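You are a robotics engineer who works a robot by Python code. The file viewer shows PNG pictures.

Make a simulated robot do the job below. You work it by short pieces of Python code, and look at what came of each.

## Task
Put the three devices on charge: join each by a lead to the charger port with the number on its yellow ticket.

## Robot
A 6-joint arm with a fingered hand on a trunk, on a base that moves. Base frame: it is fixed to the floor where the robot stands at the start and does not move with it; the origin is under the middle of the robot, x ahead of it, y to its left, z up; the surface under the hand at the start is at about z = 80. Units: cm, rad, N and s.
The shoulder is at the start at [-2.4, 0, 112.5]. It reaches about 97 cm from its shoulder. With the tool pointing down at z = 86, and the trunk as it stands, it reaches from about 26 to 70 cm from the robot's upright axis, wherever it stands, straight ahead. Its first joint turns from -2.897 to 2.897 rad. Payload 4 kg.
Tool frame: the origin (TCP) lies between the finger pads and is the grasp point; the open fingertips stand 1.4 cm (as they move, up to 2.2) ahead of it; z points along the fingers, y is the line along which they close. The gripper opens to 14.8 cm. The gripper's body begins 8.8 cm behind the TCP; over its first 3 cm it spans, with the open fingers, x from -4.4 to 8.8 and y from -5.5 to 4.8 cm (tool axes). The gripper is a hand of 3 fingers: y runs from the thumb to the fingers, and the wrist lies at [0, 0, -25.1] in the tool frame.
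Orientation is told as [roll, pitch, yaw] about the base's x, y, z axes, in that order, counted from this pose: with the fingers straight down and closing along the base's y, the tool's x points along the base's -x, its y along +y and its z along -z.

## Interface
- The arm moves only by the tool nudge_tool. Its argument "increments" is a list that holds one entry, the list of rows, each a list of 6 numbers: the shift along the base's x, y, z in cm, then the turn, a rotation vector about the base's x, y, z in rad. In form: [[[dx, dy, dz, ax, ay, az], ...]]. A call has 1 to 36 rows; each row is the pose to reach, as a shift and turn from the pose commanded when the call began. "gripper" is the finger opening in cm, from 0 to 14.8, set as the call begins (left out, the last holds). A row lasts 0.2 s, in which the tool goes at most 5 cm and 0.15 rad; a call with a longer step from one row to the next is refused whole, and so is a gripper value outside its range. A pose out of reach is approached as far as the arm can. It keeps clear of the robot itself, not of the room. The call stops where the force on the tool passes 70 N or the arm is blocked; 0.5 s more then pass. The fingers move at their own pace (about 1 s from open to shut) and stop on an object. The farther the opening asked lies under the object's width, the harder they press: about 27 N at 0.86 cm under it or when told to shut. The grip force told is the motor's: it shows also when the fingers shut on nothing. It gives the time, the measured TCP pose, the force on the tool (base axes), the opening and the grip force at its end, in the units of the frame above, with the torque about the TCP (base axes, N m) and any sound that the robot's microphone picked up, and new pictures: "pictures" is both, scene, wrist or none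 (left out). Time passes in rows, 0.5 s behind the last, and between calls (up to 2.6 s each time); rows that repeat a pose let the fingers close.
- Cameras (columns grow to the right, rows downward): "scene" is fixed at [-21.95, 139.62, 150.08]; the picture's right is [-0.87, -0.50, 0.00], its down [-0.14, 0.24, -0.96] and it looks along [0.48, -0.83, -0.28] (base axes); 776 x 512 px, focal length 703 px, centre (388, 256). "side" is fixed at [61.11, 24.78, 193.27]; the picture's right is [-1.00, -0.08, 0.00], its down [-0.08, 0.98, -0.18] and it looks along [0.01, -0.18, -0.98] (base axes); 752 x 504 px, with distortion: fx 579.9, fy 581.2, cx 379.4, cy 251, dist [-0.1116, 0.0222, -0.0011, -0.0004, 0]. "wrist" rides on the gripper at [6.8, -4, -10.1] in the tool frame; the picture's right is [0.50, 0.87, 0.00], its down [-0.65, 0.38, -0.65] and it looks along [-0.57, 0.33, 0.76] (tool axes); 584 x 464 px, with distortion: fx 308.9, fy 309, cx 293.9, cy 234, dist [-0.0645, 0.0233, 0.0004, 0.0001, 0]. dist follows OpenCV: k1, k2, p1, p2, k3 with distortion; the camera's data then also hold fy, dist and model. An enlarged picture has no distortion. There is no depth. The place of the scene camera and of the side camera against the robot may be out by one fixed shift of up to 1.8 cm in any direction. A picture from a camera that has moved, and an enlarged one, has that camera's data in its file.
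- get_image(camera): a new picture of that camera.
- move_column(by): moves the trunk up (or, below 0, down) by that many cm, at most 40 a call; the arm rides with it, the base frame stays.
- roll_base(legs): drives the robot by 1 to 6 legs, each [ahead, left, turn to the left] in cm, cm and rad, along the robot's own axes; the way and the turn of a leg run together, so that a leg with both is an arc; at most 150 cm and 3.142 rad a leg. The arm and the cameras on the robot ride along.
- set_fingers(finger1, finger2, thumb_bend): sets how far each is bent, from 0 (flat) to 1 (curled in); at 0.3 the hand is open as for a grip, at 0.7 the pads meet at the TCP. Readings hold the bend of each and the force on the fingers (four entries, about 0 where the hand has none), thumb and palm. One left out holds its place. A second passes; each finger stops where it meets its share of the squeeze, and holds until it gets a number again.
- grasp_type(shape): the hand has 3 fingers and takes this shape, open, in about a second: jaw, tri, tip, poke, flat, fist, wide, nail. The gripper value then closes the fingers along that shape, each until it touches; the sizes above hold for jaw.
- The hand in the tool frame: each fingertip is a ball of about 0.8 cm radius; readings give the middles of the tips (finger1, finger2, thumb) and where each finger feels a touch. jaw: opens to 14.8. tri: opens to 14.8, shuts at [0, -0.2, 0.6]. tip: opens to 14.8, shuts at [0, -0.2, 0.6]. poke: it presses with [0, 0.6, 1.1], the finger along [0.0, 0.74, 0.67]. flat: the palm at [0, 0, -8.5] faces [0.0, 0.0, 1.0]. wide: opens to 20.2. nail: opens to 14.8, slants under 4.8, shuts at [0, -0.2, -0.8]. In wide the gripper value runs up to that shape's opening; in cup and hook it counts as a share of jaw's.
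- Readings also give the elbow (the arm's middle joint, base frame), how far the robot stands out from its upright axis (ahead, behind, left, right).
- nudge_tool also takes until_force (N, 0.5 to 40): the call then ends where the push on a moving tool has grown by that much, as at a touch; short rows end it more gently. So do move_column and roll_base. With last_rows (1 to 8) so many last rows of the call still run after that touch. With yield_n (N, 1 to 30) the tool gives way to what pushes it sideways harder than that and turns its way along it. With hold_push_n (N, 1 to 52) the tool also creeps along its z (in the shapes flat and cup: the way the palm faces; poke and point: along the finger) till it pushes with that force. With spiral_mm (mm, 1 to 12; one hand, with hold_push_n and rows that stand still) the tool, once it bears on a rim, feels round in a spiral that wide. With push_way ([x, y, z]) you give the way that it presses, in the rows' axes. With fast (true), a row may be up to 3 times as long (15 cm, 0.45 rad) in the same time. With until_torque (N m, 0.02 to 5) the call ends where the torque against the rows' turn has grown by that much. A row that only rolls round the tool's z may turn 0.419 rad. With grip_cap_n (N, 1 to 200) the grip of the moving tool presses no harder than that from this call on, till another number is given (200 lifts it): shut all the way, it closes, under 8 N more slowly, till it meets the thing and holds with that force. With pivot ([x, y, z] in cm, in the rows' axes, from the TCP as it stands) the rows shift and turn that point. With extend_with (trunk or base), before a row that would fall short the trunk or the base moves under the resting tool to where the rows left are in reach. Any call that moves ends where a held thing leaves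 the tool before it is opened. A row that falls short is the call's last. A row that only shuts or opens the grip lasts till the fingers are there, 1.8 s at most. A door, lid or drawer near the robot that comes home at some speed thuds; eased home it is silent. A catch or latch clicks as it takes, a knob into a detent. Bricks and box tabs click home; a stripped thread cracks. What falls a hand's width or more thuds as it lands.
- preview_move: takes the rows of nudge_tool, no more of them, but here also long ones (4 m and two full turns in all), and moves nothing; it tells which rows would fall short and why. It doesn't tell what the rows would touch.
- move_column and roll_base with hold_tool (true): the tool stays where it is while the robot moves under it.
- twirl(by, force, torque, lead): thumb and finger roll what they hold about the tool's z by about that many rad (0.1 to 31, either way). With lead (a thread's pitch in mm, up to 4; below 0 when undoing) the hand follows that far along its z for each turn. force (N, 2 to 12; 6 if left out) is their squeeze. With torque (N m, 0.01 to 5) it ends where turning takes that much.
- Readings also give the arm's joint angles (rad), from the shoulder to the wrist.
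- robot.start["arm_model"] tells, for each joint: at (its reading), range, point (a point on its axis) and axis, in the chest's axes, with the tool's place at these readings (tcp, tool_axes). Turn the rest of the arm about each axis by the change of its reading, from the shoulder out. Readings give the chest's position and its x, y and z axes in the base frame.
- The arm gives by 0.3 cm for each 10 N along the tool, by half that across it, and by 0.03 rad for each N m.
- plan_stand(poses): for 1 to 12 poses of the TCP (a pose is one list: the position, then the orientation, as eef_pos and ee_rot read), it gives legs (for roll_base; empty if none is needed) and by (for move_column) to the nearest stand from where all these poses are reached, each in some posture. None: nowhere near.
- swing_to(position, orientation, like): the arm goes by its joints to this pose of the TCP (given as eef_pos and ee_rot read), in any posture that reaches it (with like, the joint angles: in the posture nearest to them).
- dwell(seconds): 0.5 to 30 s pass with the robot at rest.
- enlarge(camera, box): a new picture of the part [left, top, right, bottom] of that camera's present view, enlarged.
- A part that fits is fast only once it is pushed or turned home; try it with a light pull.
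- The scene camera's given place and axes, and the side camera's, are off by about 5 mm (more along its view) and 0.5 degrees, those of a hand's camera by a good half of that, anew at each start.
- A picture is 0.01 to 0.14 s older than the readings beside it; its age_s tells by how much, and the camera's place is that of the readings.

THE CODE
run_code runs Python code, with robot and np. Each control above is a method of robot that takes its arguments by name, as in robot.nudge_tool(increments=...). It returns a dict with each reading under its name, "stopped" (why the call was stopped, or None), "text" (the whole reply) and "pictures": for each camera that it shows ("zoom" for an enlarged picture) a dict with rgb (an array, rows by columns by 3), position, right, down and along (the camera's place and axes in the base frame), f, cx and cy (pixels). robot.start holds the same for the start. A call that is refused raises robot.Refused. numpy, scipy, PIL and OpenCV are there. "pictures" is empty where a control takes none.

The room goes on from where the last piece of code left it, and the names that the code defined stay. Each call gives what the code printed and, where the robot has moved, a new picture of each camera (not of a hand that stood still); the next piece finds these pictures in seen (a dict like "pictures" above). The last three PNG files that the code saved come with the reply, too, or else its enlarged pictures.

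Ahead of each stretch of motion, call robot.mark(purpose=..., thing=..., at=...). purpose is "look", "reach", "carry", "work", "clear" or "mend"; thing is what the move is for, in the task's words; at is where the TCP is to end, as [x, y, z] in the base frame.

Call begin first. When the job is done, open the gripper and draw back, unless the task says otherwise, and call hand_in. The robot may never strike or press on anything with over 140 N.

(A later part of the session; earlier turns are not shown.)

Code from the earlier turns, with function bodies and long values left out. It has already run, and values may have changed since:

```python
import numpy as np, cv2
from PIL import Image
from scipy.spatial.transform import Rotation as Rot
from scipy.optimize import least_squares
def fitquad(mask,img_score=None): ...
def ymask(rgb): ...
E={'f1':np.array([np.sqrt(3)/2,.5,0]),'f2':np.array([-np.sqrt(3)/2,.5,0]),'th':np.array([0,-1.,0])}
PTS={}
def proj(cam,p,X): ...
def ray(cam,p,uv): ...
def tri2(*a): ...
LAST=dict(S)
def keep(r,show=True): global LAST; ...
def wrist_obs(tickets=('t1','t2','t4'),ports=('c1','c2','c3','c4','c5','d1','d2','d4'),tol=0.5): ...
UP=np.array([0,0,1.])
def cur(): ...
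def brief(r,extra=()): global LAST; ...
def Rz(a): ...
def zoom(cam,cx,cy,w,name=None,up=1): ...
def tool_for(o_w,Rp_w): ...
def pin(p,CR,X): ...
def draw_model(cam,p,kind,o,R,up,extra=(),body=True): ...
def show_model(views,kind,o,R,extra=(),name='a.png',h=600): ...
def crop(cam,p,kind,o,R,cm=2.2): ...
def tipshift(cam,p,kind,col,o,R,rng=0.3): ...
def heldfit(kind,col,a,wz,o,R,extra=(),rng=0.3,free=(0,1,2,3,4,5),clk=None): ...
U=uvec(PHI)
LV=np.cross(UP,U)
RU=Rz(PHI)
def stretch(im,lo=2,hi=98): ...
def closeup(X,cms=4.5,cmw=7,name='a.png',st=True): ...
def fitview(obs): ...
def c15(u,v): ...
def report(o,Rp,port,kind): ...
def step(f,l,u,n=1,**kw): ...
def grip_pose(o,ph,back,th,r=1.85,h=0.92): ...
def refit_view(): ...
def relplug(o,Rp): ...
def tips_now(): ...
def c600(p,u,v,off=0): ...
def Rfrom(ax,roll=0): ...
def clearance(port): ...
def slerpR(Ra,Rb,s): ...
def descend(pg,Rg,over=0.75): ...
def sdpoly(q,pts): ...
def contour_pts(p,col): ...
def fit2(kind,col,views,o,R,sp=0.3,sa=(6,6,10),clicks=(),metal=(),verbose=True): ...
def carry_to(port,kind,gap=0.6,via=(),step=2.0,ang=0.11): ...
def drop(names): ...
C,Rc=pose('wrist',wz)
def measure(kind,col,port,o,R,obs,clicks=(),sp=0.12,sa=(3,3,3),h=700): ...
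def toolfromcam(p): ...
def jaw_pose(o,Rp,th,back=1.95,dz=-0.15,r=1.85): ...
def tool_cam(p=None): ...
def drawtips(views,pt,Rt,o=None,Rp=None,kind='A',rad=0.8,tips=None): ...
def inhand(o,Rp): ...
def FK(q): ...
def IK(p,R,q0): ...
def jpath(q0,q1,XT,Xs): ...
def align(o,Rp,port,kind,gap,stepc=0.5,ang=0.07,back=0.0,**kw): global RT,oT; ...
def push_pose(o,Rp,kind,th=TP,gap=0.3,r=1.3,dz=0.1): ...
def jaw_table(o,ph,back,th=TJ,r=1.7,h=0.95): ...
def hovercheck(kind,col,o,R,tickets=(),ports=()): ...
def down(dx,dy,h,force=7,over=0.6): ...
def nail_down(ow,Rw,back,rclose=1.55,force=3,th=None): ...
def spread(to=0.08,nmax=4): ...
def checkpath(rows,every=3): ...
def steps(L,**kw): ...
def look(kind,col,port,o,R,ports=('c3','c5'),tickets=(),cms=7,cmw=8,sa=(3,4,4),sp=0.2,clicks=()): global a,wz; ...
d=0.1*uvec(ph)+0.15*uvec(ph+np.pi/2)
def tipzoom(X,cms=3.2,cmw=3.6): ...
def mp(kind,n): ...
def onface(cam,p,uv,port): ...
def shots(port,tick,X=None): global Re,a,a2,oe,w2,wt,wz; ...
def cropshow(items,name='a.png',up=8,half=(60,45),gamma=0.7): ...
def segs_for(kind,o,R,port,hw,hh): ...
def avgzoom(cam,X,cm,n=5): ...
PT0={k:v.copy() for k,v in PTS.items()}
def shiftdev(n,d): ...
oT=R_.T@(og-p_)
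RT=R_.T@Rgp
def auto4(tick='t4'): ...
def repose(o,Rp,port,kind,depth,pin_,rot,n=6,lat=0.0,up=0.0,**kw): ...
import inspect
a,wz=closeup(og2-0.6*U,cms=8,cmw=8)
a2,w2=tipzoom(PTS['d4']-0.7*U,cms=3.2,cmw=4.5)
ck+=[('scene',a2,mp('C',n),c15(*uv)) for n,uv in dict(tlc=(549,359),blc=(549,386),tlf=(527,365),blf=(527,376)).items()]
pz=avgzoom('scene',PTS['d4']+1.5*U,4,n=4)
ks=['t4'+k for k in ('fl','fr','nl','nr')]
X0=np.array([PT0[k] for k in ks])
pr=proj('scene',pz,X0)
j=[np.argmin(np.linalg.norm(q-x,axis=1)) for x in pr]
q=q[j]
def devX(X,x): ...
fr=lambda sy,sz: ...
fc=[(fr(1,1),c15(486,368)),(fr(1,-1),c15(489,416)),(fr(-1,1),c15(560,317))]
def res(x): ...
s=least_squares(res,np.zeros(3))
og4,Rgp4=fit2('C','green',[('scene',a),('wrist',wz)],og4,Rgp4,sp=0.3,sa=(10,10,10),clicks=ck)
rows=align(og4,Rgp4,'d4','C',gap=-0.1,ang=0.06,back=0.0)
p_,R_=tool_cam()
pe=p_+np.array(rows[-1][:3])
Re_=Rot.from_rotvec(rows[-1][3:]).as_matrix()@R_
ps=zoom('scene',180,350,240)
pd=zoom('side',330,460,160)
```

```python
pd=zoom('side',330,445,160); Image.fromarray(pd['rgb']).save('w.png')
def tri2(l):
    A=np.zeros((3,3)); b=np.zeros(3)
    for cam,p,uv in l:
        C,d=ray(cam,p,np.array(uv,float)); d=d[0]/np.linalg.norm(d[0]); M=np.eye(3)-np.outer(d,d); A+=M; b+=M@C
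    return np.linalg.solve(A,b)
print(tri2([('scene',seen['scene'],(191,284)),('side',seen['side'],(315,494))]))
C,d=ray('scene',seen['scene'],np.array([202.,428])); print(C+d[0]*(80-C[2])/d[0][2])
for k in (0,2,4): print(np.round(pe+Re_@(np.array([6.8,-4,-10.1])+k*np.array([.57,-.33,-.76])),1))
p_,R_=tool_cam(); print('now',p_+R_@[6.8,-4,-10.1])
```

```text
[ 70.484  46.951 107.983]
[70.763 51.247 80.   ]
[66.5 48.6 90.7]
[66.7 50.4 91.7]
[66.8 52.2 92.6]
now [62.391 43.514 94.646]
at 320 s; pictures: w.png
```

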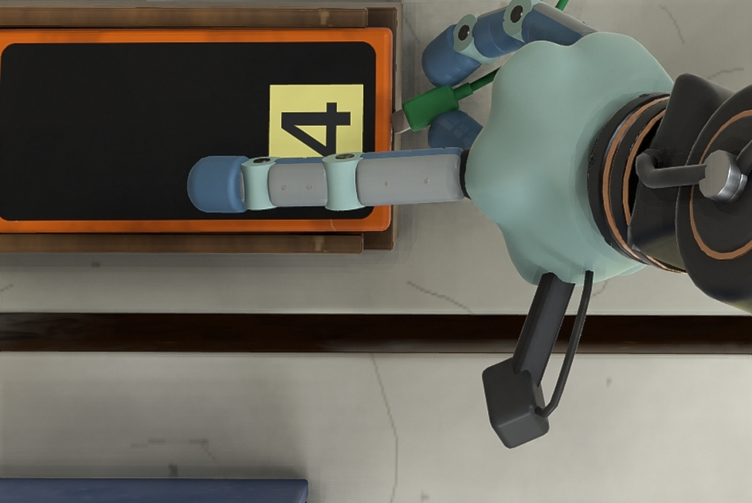

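```python
rows=align(og4,Rgp4,'d4','C',gap=-0.1,ang=0.06,back=0.0)[:6]
p_,R_=cur()
robot.mark(purpose='work',thing='green lead plug into the orange device',at=[float(v) for v in p_+np.array(rows[-1][:3])])
r=brief(robot.nudge_tool(increments=[rows],until_force=4))
p_,R_=cur(); oe=p_+R_@oT; Re=R_@RT
og5,Rgp5=look('C','green','d4',oe,Re,ports=(),tickets=('t4',),sa=(8,6,8),sp=0.3)
a2,w2=tipzoom(PTS['d4']-0.7*U,cms=3.2,cmw=4.5)
```

```text
n 11 q end [-0.834  0.636  0.     1.297 -0.998  1.336  2.453] f1 tip [6.676 1.184 7.372]
{'t': 321.6, 'eef_pos': [65.7, 36.96, 84.48], 'ee_rot': [0.591, 0.335, -2.53], 'contact_force': [-2.5, 3.1, 0.3], 'wrist_torque': [0.01, 0.04, 0.02], 'gripper_force': 9.7, 'bend': [0.04, 0.62, 0.74], 'finger forces': [0.0, 8.3, 0.1, 0.1, 11.2, 0.0], 'fingertips': [[9.62, 5.47, -1.28], [-1.52, 1.53, 0.87], [-0.06, -0.24, 0.34]], 'touch': [None, [-1.26, 1.13, 0.62], [-0.19, 0.14, 0.47]]}
[('t4', array([-0.15,  0.2 ]))]
view e [ 0.296 -0.036 -0.056  0.     0.001 -0.   ] res [-0.004  0.005 -0.008  0.001  0.009 -0.006  0.008 -0.005]
plug o [67.327 36.214 84.189] rpy [ 9.1 -0.1 11.6] sd [0.02 0.1  0.05] [2.8 1.7 2.6] n,rms [(15, 0.016), (58, 0.004)] clk []
tip rel. port (ahead,left,up) [-0.021 -0.106  0.017] angles rel [ 9.1 -0.1  7.3]
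tips [[7.32, 1.79, 7.18], [-1.97, -1.12, 0.15], [-1.24, 1.09, -0.24]]
touch [[-1.93, -0.58, 0.13], [-1.23, 0.69, -0.12]]
hand rel [-31.2 -33.6  -0.3]
at 322 s; pictures: scene, wrist, side, a.png, s.png, w.png
```

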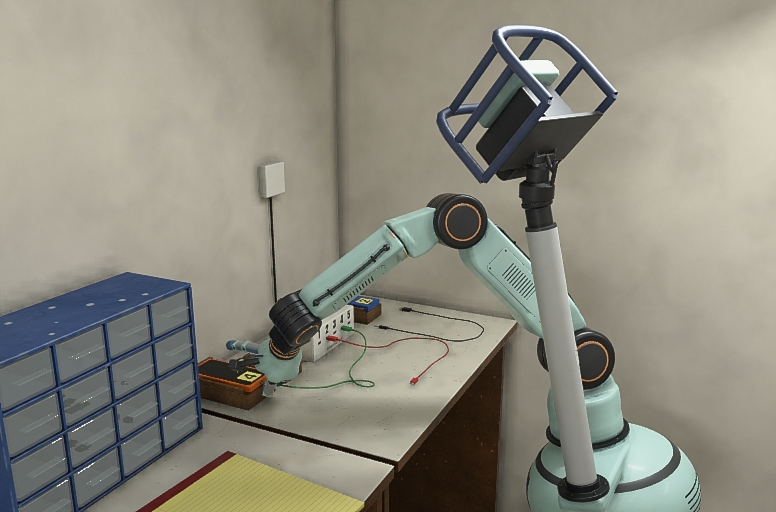

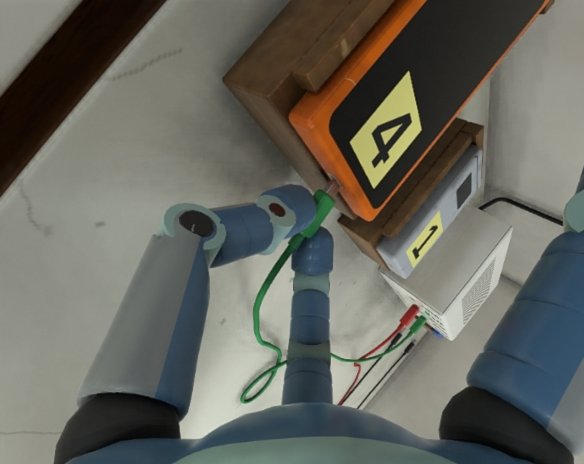

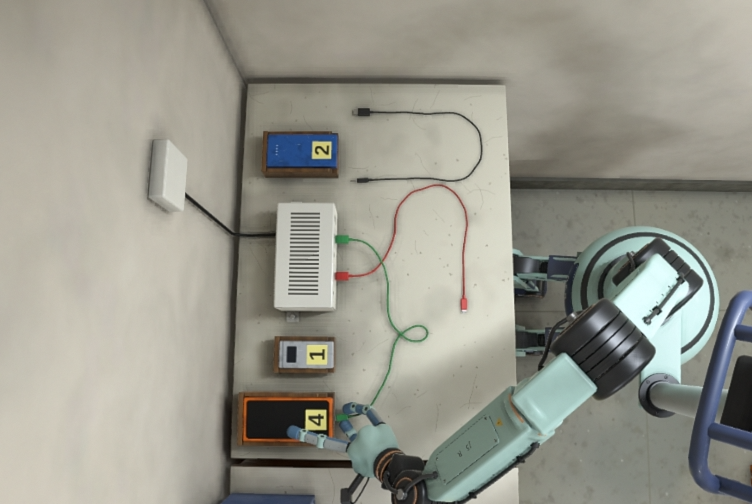

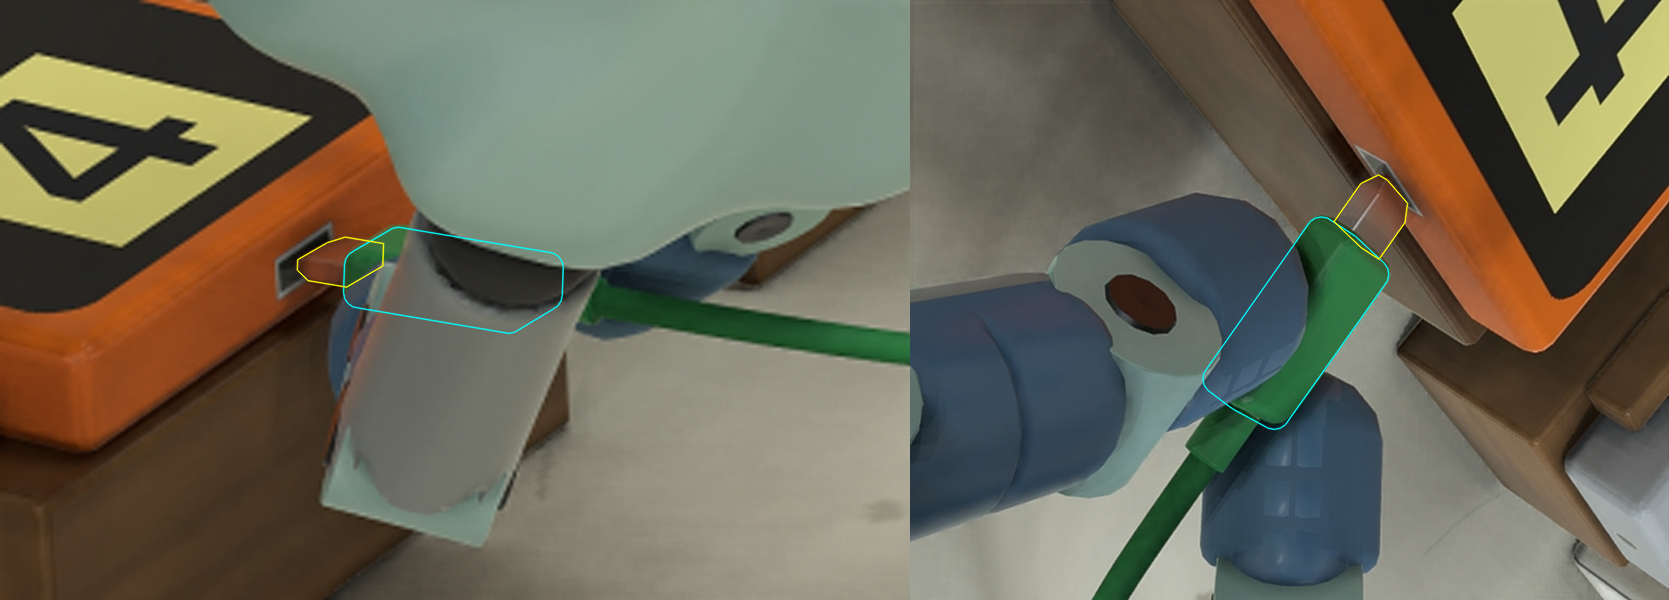

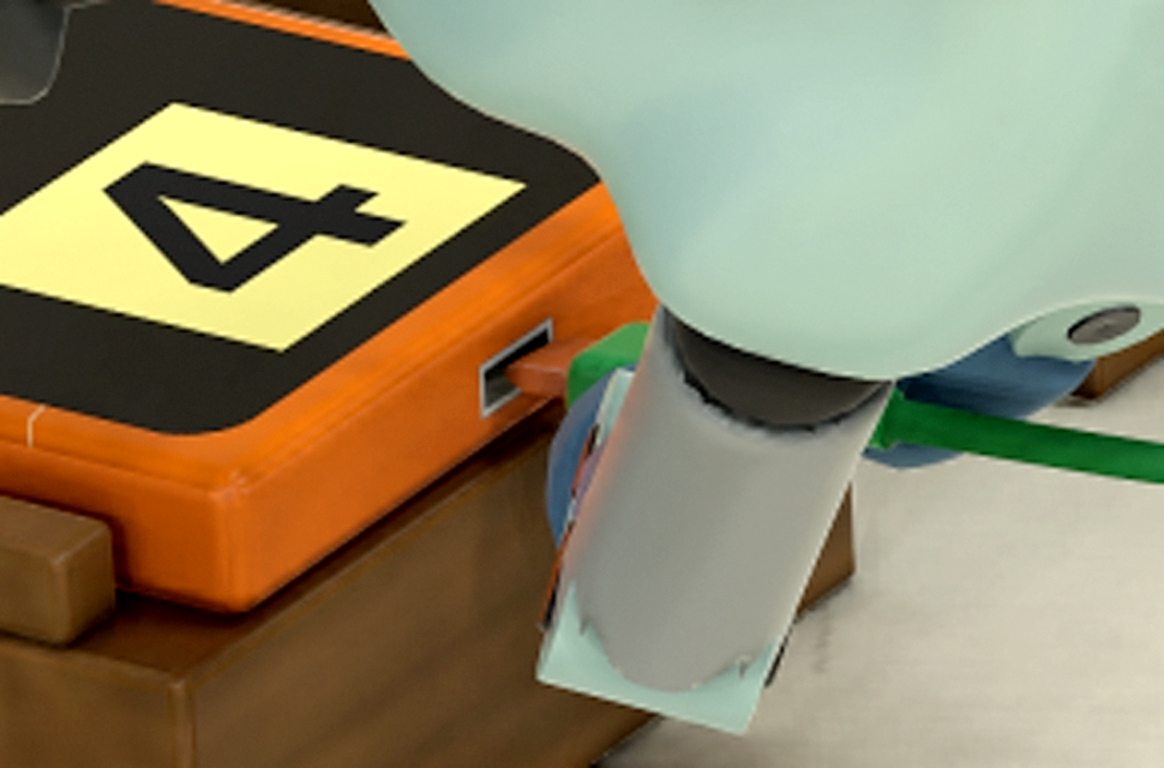

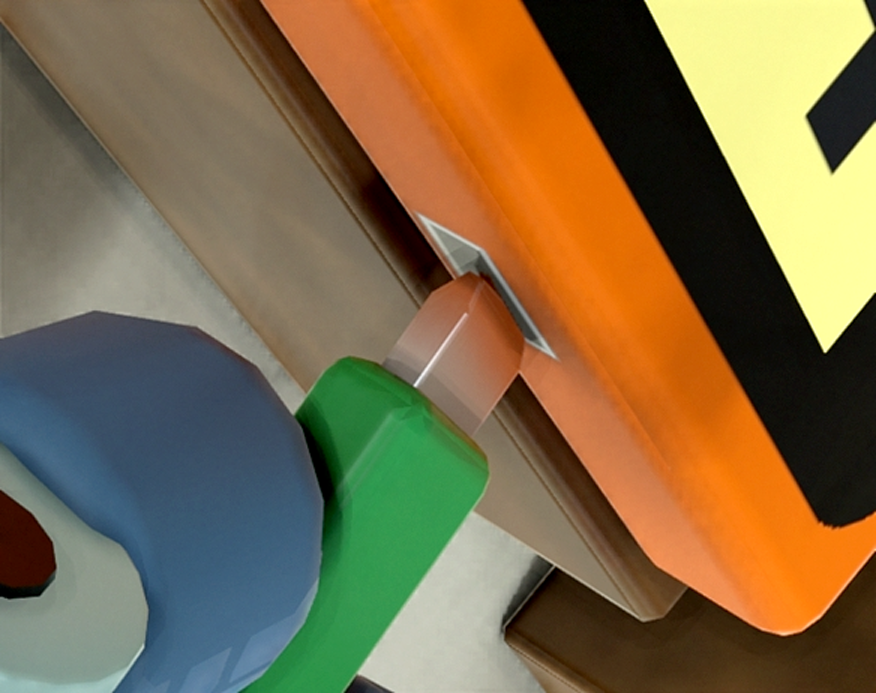

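```python
ck=[('wrist',w2,mp('C',n),c15(*uv)) for n,uv in dict(tlc=(467,313),tlf=(481,278),blf=(468,272),blc=(433,292),trc=(523,345)).items()]
ck+=[('scene',a2,mp('C',n),c15(*uv)) for n,uv in dict(blc=(523,391),tlf=(507,368),blf=(507,379)).items()]
og5,Rgp5=fit2('C','green',[('scene',a),('wrist',wz)],og5,Rgp5,sp=0.3,sa=(10,10,10),clicks=ck)
report(og5,Rgp5,'d4','C'); inhand(og5,Rgp5)
for n in ('trf','brf','trc','brc','tlf','tlc'): print(n,np.round((og5+Rgp5@np.array(mp('C',n))-PTS['d4'])@RU,3))
S=segs_for('C',og5,Rgp5,'d4',0.55,0.245)
cropshow([('scene',a2,PTS['d4']-0.4*U,S),('wrist',w2,PTS['d4']-0.4*U,S)],up=6,half=(65,50))
```

```text
plug o [67.411 36.144 84.116] rpy [12.4 -3.6 19.1] sd [0.02 0.05 0.03] [1.4 1.1 1.5] n,rms [(20, 0.03), (56, 0.015)] clk [ 0.01  0.01  0.02  0.02 -0.01 -0.01 -0.01 -0.01  0.01  0.02 -0.02  0.02 -0.   -0.01 -0.01  0.01]
tip rel. port (ahead,left,up) [ 0.04  -0.097 -0.015] angles rel [12.4 -3.6 14.8]
tips [[7.73, 1.27, 6.87], [-2.15, -0.71, 0.34], [-1.14, 1.35, -0.22]]
touch [[-2.04, -0.18, 0.29], [-1.18, 0.95, -0.07]]
hand rel [-35.6 -31.8  -6. ]
trf [ 0.129 -0.431 -0.03 ]
brf [ 0.13  -0.404 -0.147]
trc [-0.024 -0.568  0.01 ]
brc [-0.022 -0.509 -0.244]
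tlf [-0.05   0.209  0.116]
tlc [-0.245  0.223  0.19 ]
at 322 s; pictures: a.png
```

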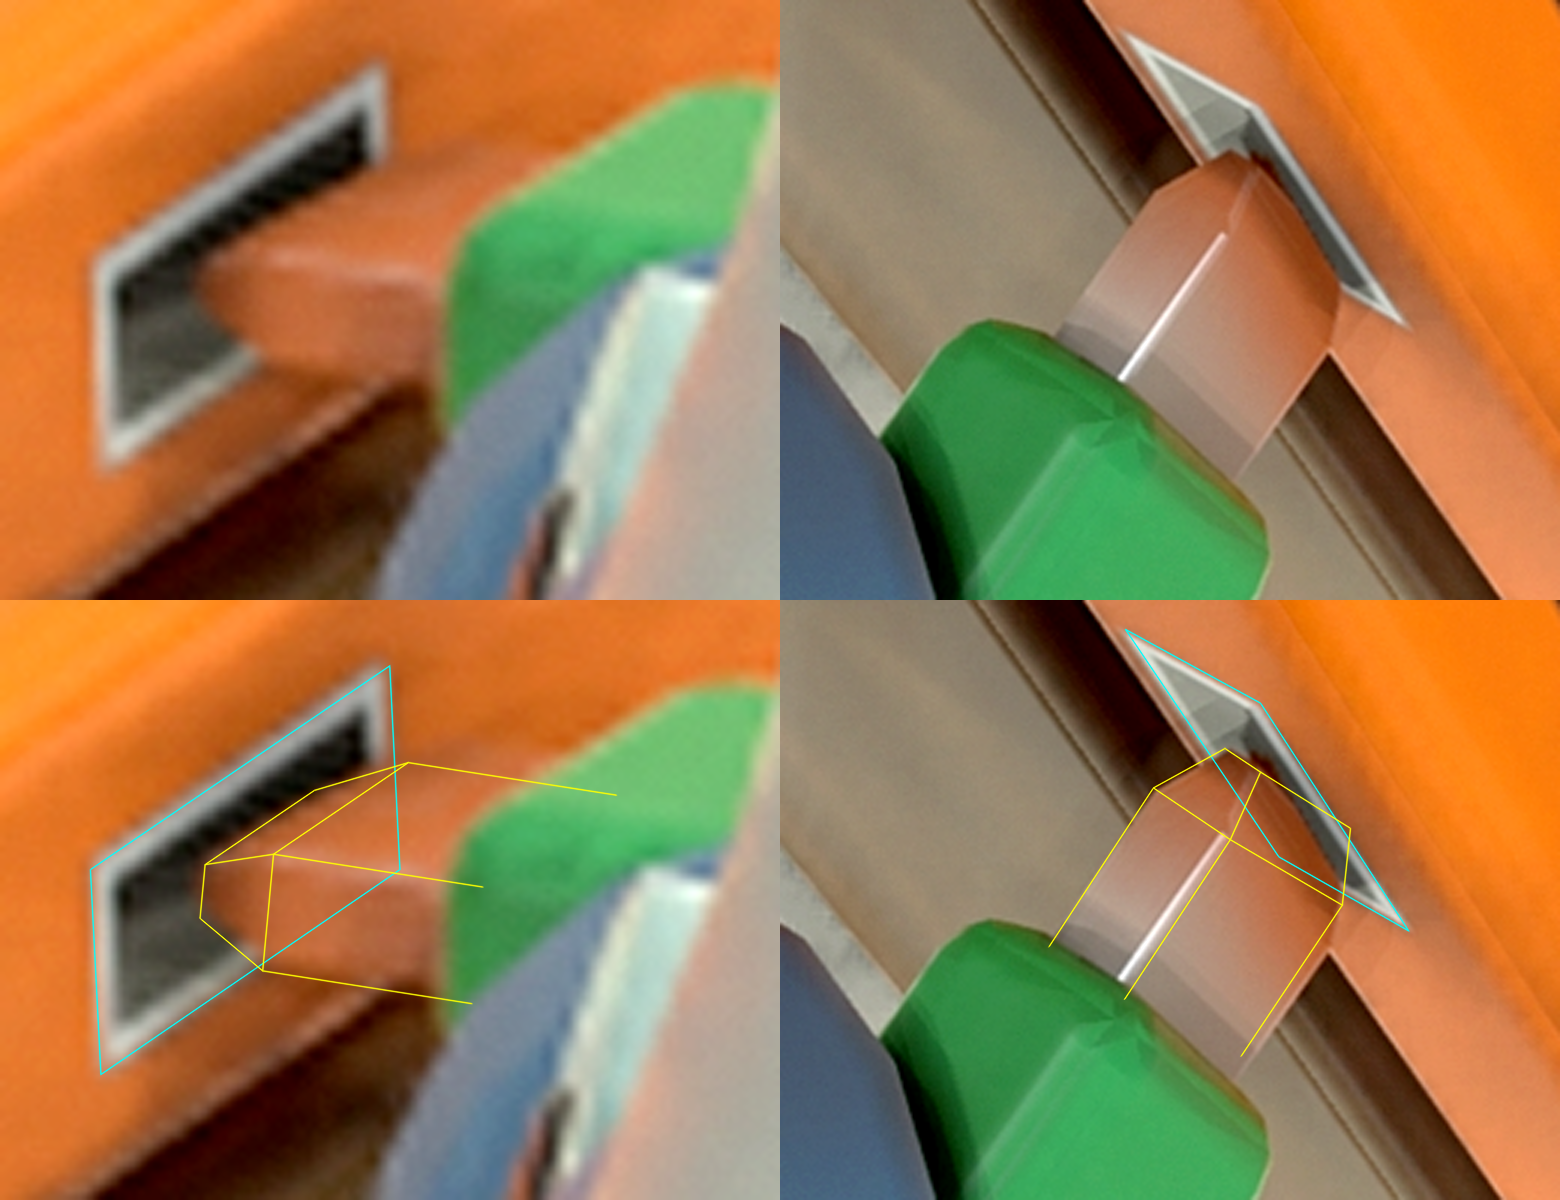

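```python
sd=avgzoom('side',og5-1.2*U,8,n=3)
og5,Rgp5=fit2('C','green',[('scene',a),('wrist',wz),('side',sd)],og5,Rgp5,sp=0.3,sa=(10,10,10),clicks=ck)
report(og5,Rgp5,'d4','C'); inhand(og5,Rgp5)
show_model([('side',sd),('wrist',wz)],'C',og5,Rgp5,h=800)
Image.fromarray(cv2.resize(stretch(sd['rgb']),None,fx=1.5,fy=1.5,interpolation=cv2.INTER_CUBIC)).save('b.png')
```

```text
plug o [67.372 36.188 84.154] rpy [12.1 -1.  15.2] sd [0.01 0.01 0.02] [1.4 0.8 0.9] n,rms [(18, 0.023), (60, 0.019), (106, 0.023)] clk [ 0.02  0.    0.02  0.02 -0.01 -0.01 -0.01 -0.02 -0.01  0.06 -0.03  0.02 -0.01 -0.01 -0.02  0.01]
tip rel. port (ahead,left,up) [ 0.015 -0.093 -0.008] angles rel [12.1 -1.  10.9]
tips [[7.42, 1.74, 7.09], [-2.08, -0.93, 0.24], [-1.21, 1.2, -0.27]]
touch [[-2.0, -0.4, 0.2], [-1.22, 0.8, -0.13]]
hand rel [-35.  -33.5  -2. ]
at 322 s; pictures: b.png
```

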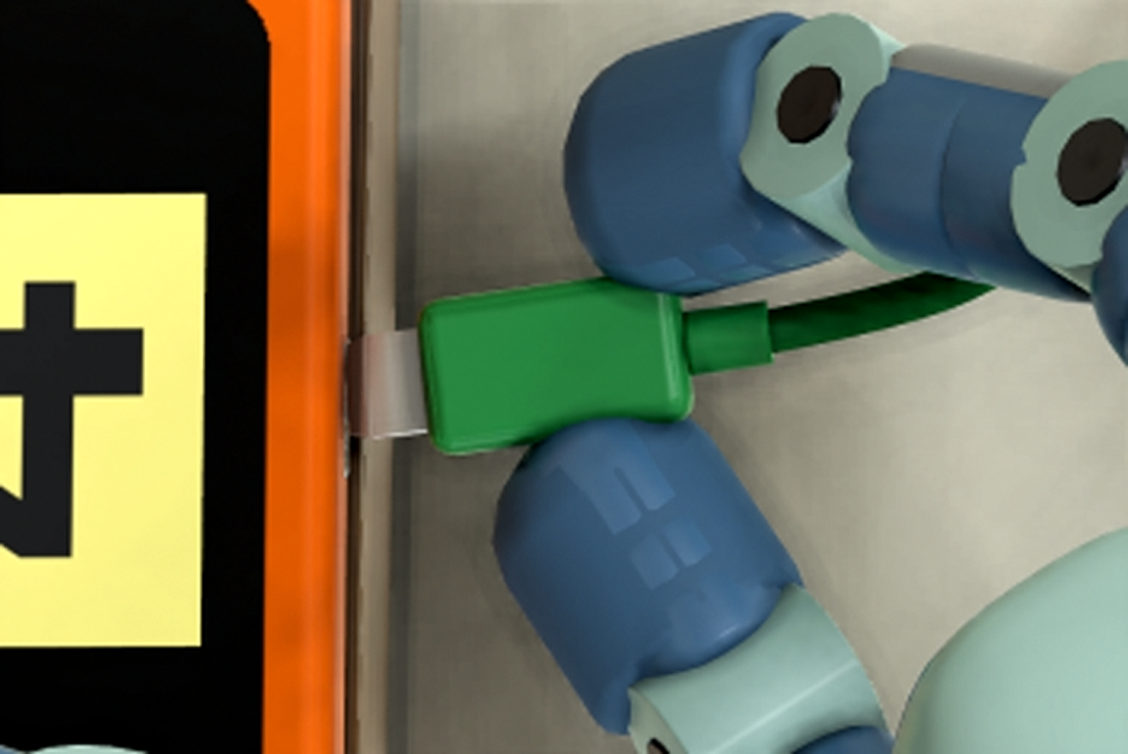

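```python
Rtmp=RU@Rot.from_euler('xyz',[11.5,-1,9.0],degrees=True).as_matrix()
tip=og5+Rgp5@[0.66,0,0]; otmp=tip-Rtmp@[0.66,0,0]-0.08*LV
rows=align(otmp,Rtmp,'d4','C',gap=-0.12,ang=0.05,back=0.0)
p_,R_=cur(); print(np.round(rows[-1],3))
robot.mark(purpose='work',thing='green lead plug into the orange device',at=[float(v) for v in p_+np.array(rows[-1][:3])])
r=brief(robot.nudge_tool(increments=[rows],until_force=4))
p_,R_=cur(); oe=p_+R_@oT; Re=R_@RT
def look3(kind,col,port,o,R,tickets=(),ports=(),sa=(6,5,6),sp=0.25,clicks=()):
    global a,wz,sd,a2,w2
    a,wz=closeup(o-1.2*U,cms=7,cmw=8)
    wrist_obs(tickets,ports); refit_view()
    sd=avgzoom('side',o-1.0*U,8,n=2)
    o_,R_2=fit2(kind,col,[('scene',a),('wrist',wz),('side',sd)],o,R,sp=sp,sa=sa,clicks=clicks)
    report(o_,R_2,port,kind); inhand(o_,R_2)
    a2,w2=tipzoom(PTS[port]-0.7*U,cms=3.2,cmw=4.5)
    Image.fromarray(cv2.resize(stretch(sd['rgb']),None,fx=1.5,fy=1.5,interpolation=cv2.INTER_CUBIC)).save('b.png')
    return o_,R_2
og6,Rgp6=look3('C','green','d4',oe,Re,tickets=('t4',))
```

```text
n 6 q end [-0.838  0.64   0.     1.3   -1.011  1.337  2.4  ] f1 tip [6.889 1.953 7.041]
[ 0.234  0.571 -0.206 -0.201 -0.014 -0.158]
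{'t': 323.1, 'eef_pos': [65.98, 37.35, 84.3], 'ee_rot': [0.77, 0.232, -2.64], 'contact_force': [0.8, -0.4, -1.2], 'wrist_torque': [0.02, -0.01, 0.01], 'gripper_force': 8.0, 'bend': [0.04, 0.61, 0.76], 'finger forces': [0.0, 7.7, 0.0, 0.1, 7.7, 0.0], 'fingertips': [[9.62, 5.47, -1.28], [-2.04, 1.15, 1.03], [0.1, 0.3, 0.05]], 'touch': [None, [-1.64, 1.06, 0.64], [-0.35, 0.36, 0.29]]}
[('t4', array([-0.12,  0.18]))]
view e [ 0.19   0.049  0.01  -0.     0.001  0.   ] res [-0.004 -0.002 -0.003 -0.001  0.004 -0.003  0.004  0.003]
plug o [67.2   35.549 84.304] rpy [ 0.  -3.  -7.1] sd [0.04 0.01 0.06] [5.1 3.9 1.4] n,rms [(19, 0.026), (47, 0.037)] clk []
tip rel. port (ahead,left,up) [-0.206 -0.973  0.165] angles rel [  0.   -3.  -11.3]
tips [[7.56, 3.99, 6.45], [-2.01, -0.82, -0.28], [-1.07, 1.44, 0.27]]
touch [[-1.92, -0.34, 0.02], [-1.29, 1.03, 0.05]]
hand rel [-33.4 -29.6  10.3]
at 323 s; pictures: scene, wrist, side, s.png, w.png, b.png
```

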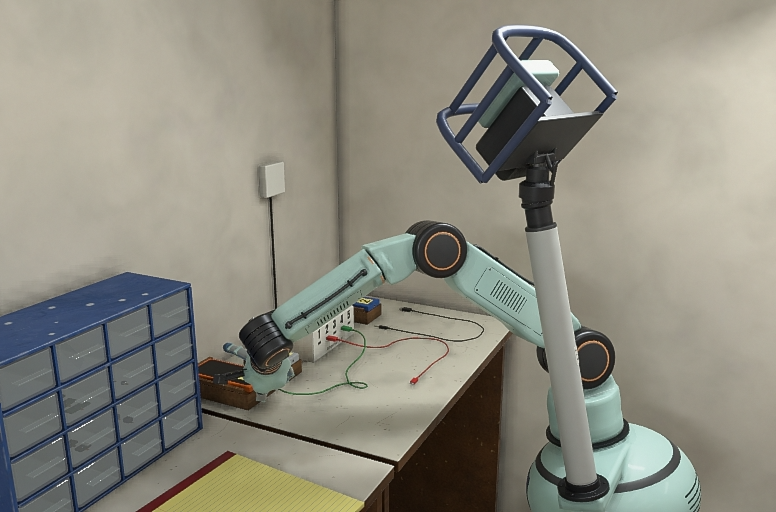

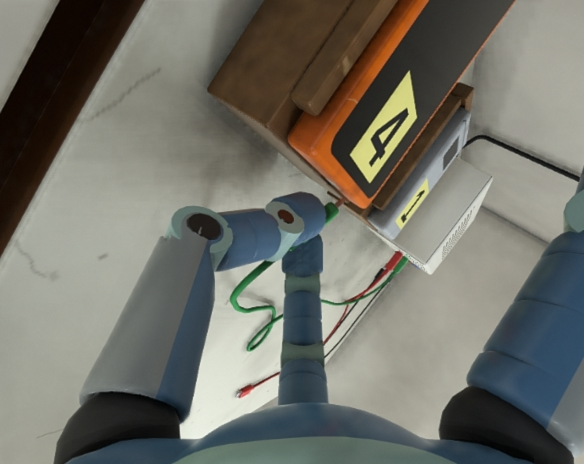

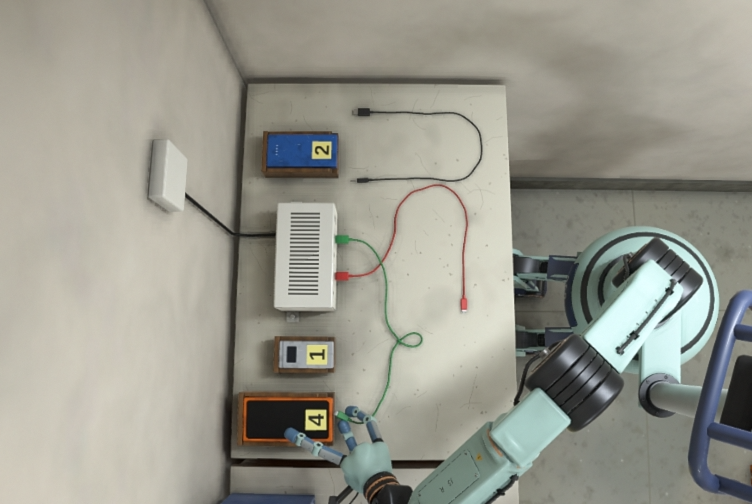

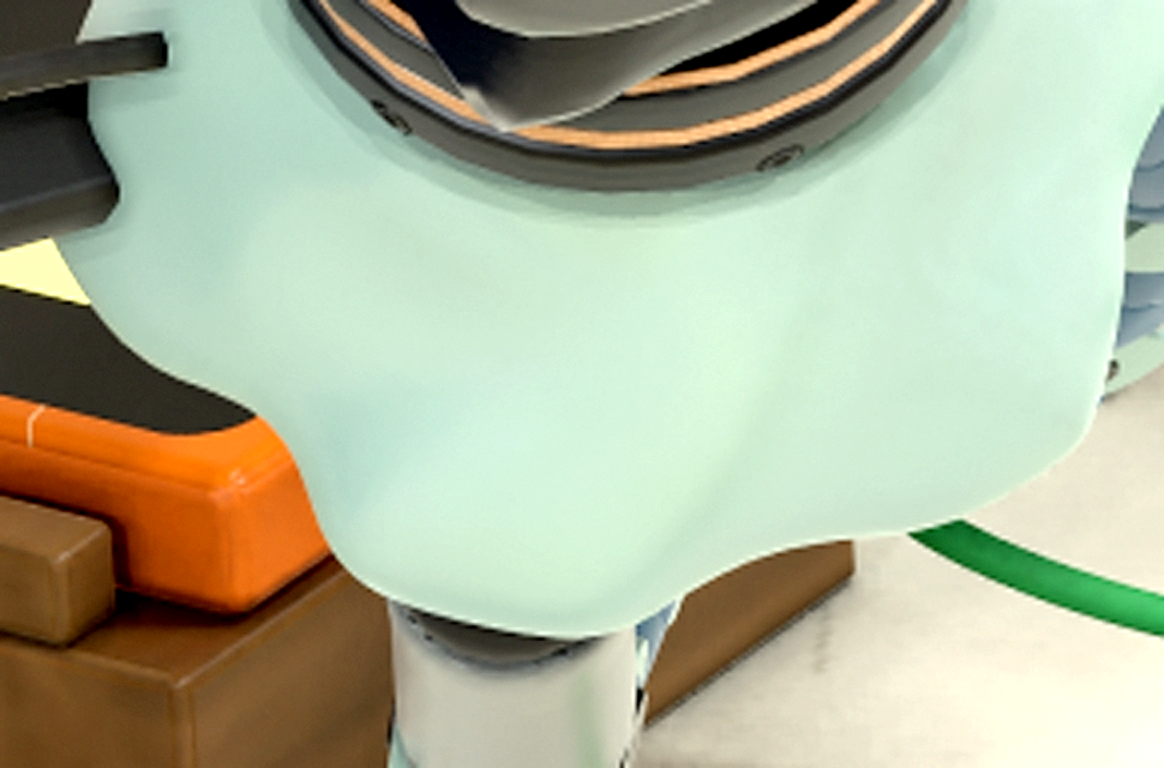

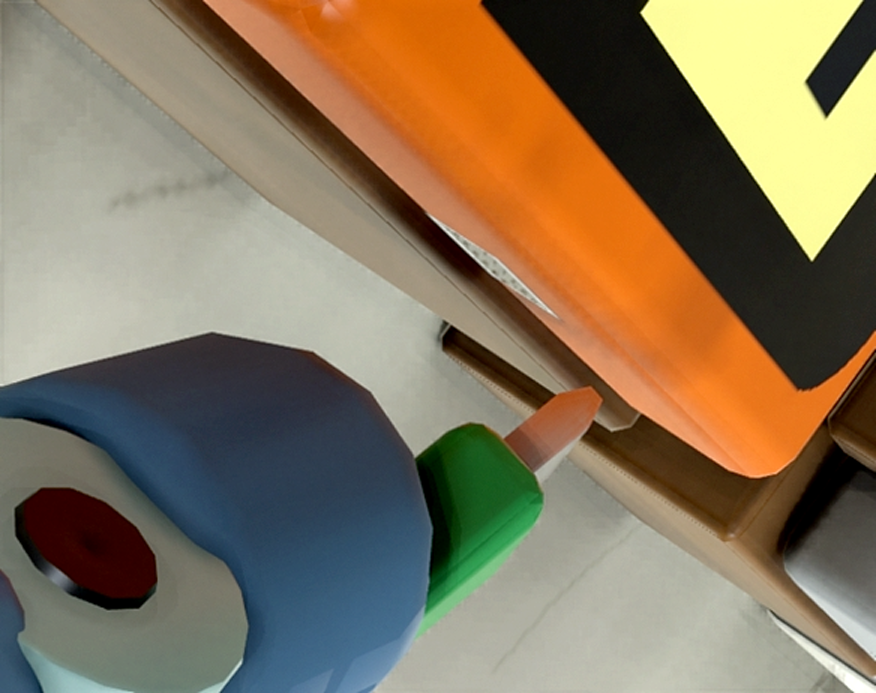

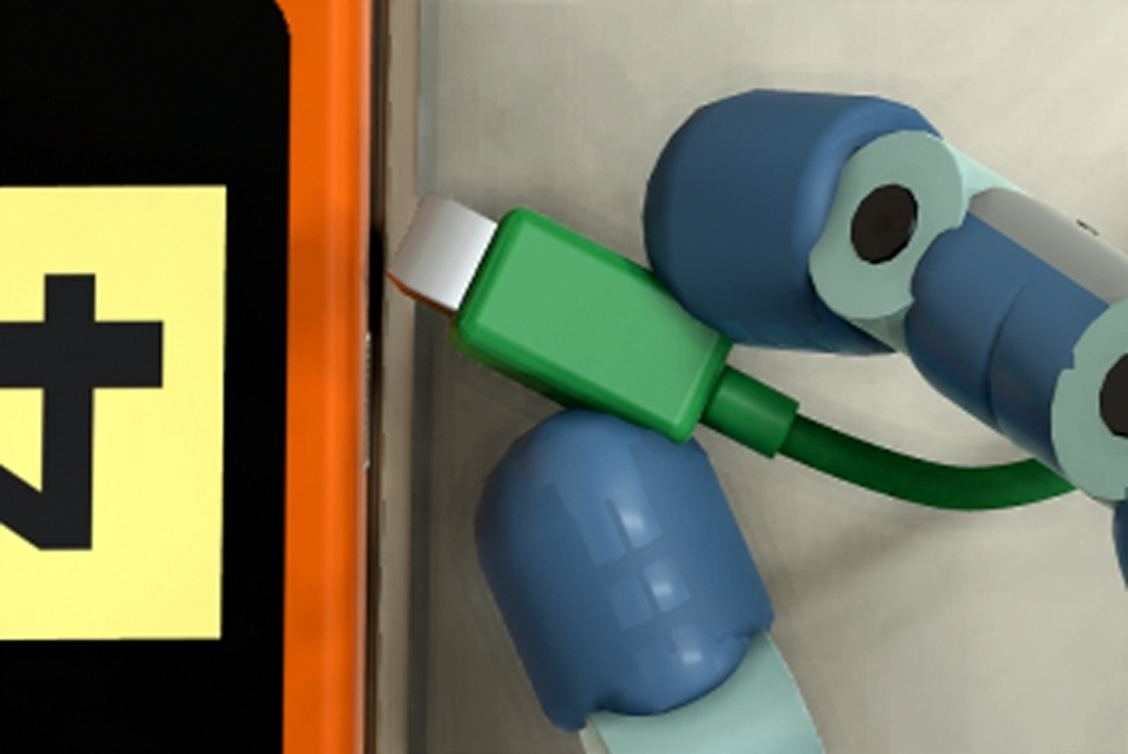

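```python
best=[]
for r0 in (10,25,40):
    R0=RU@Rot.from_euler('xyz',[r0,0,-28],degrees=True).as_matrix(); o0=PTS['d4']+RU@[-0.95,-0.7,0.1]
    o_,R_2=fit2('C','green',[('wrist',wz),('side',sd)],o0,R0,sp=0.3,sa=(15,10,10)); best.append((o_,R_2)); report(o_,R_2,'d4','C')
og6,Rgp6=best[1]; inhand(og6,Rgp6)
show_model([('side',sd),('wrist',wz)],'C',og6,Rgp6,h=700)
```

```text
plug o [67.152 35.311 84.409] rpy [ 23.5  -3.8 -22.1] sd [0.02 0.01 0.06] [1.6 4.4 1.3] n,rms [(38, 0.004), (89, 0.011)] clk []
tip rel. port (ahead,left,up) [-0.327 -1.369  0.28 ] angles rel [ 23.5  -3.8 -26.3]
plug o [67.151 35.311 84.408] rpy [ 23.7  -3.7 -22. ] sd [0.02 0.02 0.06] [1.6 4.2 1.7] n,rms [(38, 0.004), (89, 0.011)] clk []
tip rel. port (ahead,left,up) [-0.328 -1.369  0.278] angles rel [ 23.7  -3.7 -26.3]
plug o [67.16  35.316 84.336] rpy [ 32.5  -0.4 -21.7] sd [0.02 0.03 0.04] [5.2 2.3 1.7] n,rms [(37, 0.01), (90, 0.011)] clk []
tip rel. port (ahead,left,up) [-0.316 -1.361  0.168] angles rel [ 32.5  -0.4 -26. ]
tips [[6.32, 8.0, 3.4], [-1.79, -1.13, 0.09], [-1.45, 1.31, -0.35]]
touch [[-1.82, -0.57, 0.18], [-1.56, 0.81, -0.37]]
hand rel [-54.7 -17.4  33.7]
at 323 s; pictures: a.png
```

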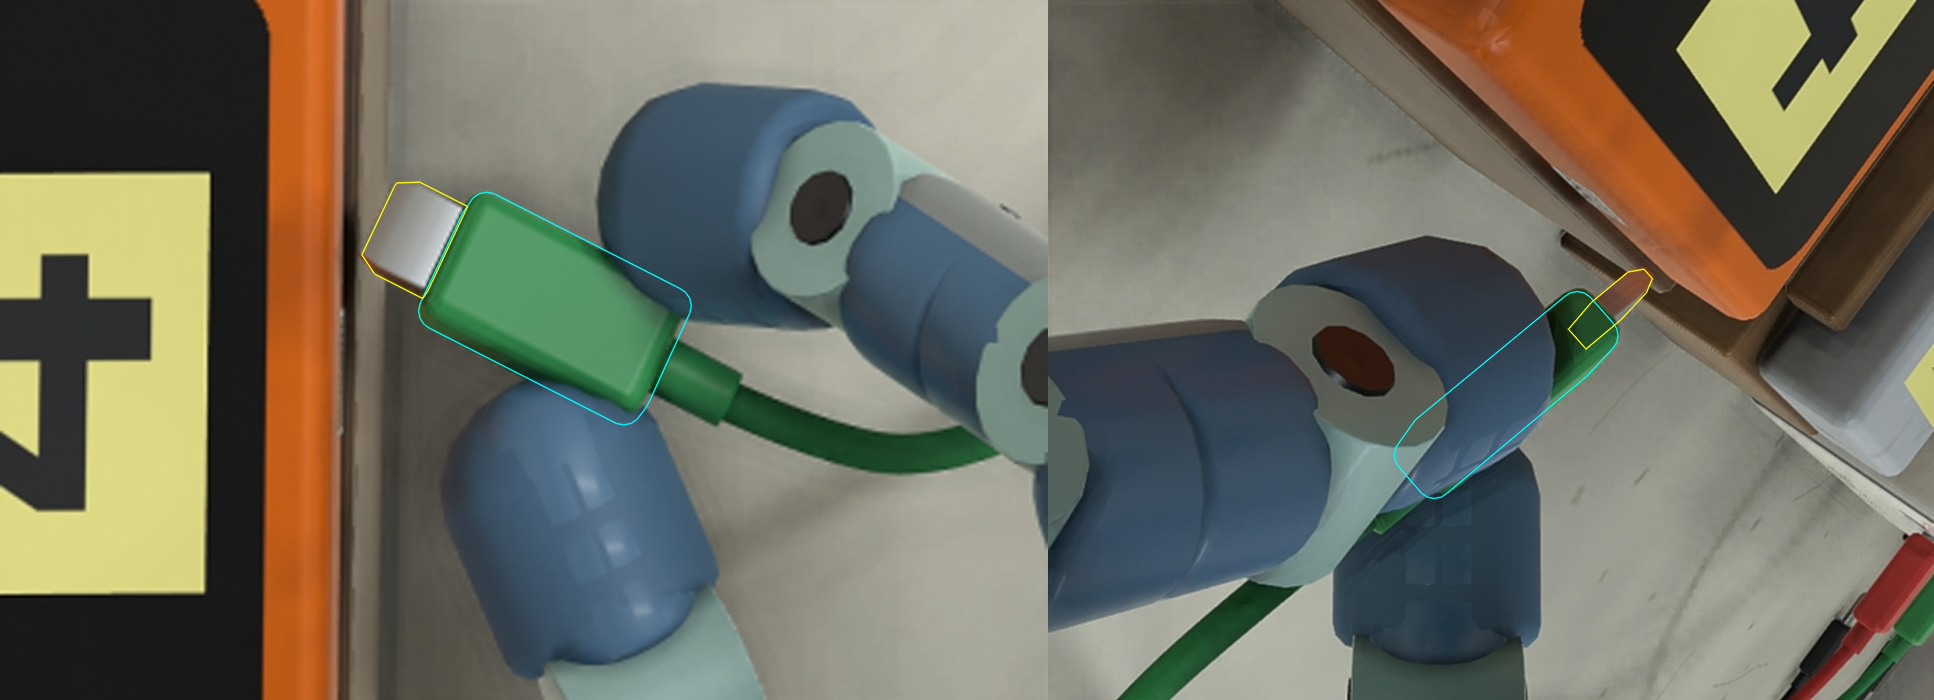

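```python
import os,glob
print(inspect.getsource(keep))
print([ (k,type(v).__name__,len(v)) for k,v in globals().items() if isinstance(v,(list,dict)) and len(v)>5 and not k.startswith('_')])
print(robot.start['arm_model'])
p_,R_=tool_cam(); oT=R_.T@(og6-p_); RT=R_.T@Rgp6
pt,Rt_=tool_for(PTS['d4'],RU)
for nm,X in dict(thj1=E['th']*5+[0,0,-9],thj2=E['th']*5.5+[0,0,-3.6],thj3=E['th']*3.0+[0,0,-1.2],f2j2=E['f2']*5.3+[0,0,-4.3],cam=np.array([7.4,-4.3,-10.9]),wrist=np.array([0,0,-25.]),f1=np.array(LAST['fingertips'][0])).items(): print(nm,np.round(pt+Rt_@X,1))
fs=sorted(glob.glob('*.png'),key=os.path.getmtime); print(len(fs),fs[:5],fs[-12:])
```

```text
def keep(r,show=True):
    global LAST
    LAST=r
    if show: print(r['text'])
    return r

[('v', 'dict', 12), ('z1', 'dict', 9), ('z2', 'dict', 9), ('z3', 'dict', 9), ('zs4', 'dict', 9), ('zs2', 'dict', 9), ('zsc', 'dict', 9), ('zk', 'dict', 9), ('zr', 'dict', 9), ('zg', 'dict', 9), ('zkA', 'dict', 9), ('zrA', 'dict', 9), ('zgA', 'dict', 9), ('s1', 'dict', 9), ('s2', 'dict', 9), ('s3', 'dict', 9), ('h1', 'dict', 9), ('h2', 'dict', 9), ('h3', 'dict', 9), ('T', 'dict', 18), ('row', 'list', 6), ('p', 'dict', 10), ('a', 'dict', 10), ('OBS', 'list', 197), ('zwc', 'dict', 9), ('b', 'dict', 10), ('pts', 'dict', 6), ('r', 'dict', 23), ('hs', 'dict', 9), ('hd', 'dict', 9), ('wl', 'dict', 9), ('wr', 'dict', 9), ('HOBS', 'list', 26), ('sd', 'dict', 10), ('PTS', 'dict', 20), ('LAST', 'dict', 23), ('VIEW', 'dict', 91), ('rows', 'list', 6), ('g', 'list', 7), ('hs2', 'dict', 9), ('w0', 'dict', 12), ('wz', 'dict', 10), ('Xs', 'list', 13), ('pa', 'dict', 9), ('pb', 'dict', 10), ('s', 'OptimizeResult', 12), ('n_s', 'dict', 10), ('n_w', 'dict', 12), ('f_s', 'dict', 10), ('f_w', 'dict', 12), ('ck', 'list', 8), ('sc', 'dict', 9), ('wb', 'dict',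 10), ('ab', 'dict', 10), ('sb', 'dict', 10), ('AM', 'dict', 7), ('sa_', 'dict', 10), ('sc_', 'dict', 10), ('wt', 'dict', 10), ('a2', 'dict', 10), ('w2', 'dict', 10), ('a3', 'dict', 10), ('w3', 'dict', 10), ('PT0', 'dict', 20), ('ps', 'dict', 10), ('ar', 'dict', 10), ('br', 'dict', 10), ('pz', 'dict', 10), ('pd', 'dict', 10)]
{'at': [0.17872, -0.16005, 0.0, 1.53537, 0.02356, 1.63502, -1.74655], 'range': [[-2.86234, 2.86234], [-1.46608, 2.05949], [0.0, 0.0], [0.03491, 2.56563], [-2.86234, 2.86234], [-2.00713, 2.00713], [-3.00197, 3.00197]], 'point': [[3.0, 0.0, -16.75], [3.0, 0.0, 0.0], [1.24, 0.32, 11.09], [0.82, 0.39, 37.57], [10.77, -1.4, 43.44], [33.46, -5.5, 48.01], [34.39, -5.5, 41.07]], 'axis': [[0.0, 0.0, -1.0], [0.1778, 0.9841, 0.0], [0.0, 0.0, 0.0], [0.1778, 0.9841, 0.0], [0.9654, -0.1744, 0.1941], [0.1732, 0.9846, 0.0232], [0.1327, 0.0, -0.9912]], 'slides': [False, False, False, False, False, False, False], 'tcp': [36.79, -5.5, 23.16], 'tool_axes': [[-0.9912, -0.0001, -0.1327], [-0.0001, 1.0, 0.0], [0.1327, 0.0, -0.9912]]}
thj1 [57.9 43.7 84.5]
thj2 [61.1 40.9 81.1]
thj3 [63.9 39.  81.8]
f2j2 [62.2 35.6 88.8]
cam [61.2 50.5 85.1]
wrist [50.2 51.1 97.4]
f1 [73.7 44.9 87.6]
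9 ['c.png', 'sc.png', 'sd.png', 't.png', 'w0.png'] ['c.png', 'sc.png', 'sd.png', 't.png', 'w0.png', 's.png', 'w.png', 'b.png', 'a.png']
at 323 s; pictures: none, as the robot has not moved
```

```python
def mont(names,fn):
    ims=[]
    for n in names:
        im=globals()[n]['rgb']; im=cv2.resize(im,(int(im.shape[1]*480/im.shape[0]),480),interpolation=cv2.INTER_CUBIC).copy(); cv2.putText(im,n,(5,25),0,0.8,(255,255,0),2)
        im=np.pad(im,((0,0),(0,max(0,730-im.shape[1])),(0,0)))[:,:730]; ims.append(im)
    Image.fromarray(np.vstack([np.hstack(ims[i:i+2]) for i in range(0,len(ims),2)])).save(fn)
mont(['n_s','n_w','f_s','f_w'],'s.png'); mont(['wb','ab','sb','pb'],'w.png'); mont(['a3','w3','ar','br','sa_','sc_'],'b.png')
```

```text
at 323 s; pictures: s.png, w.png, b.png
```

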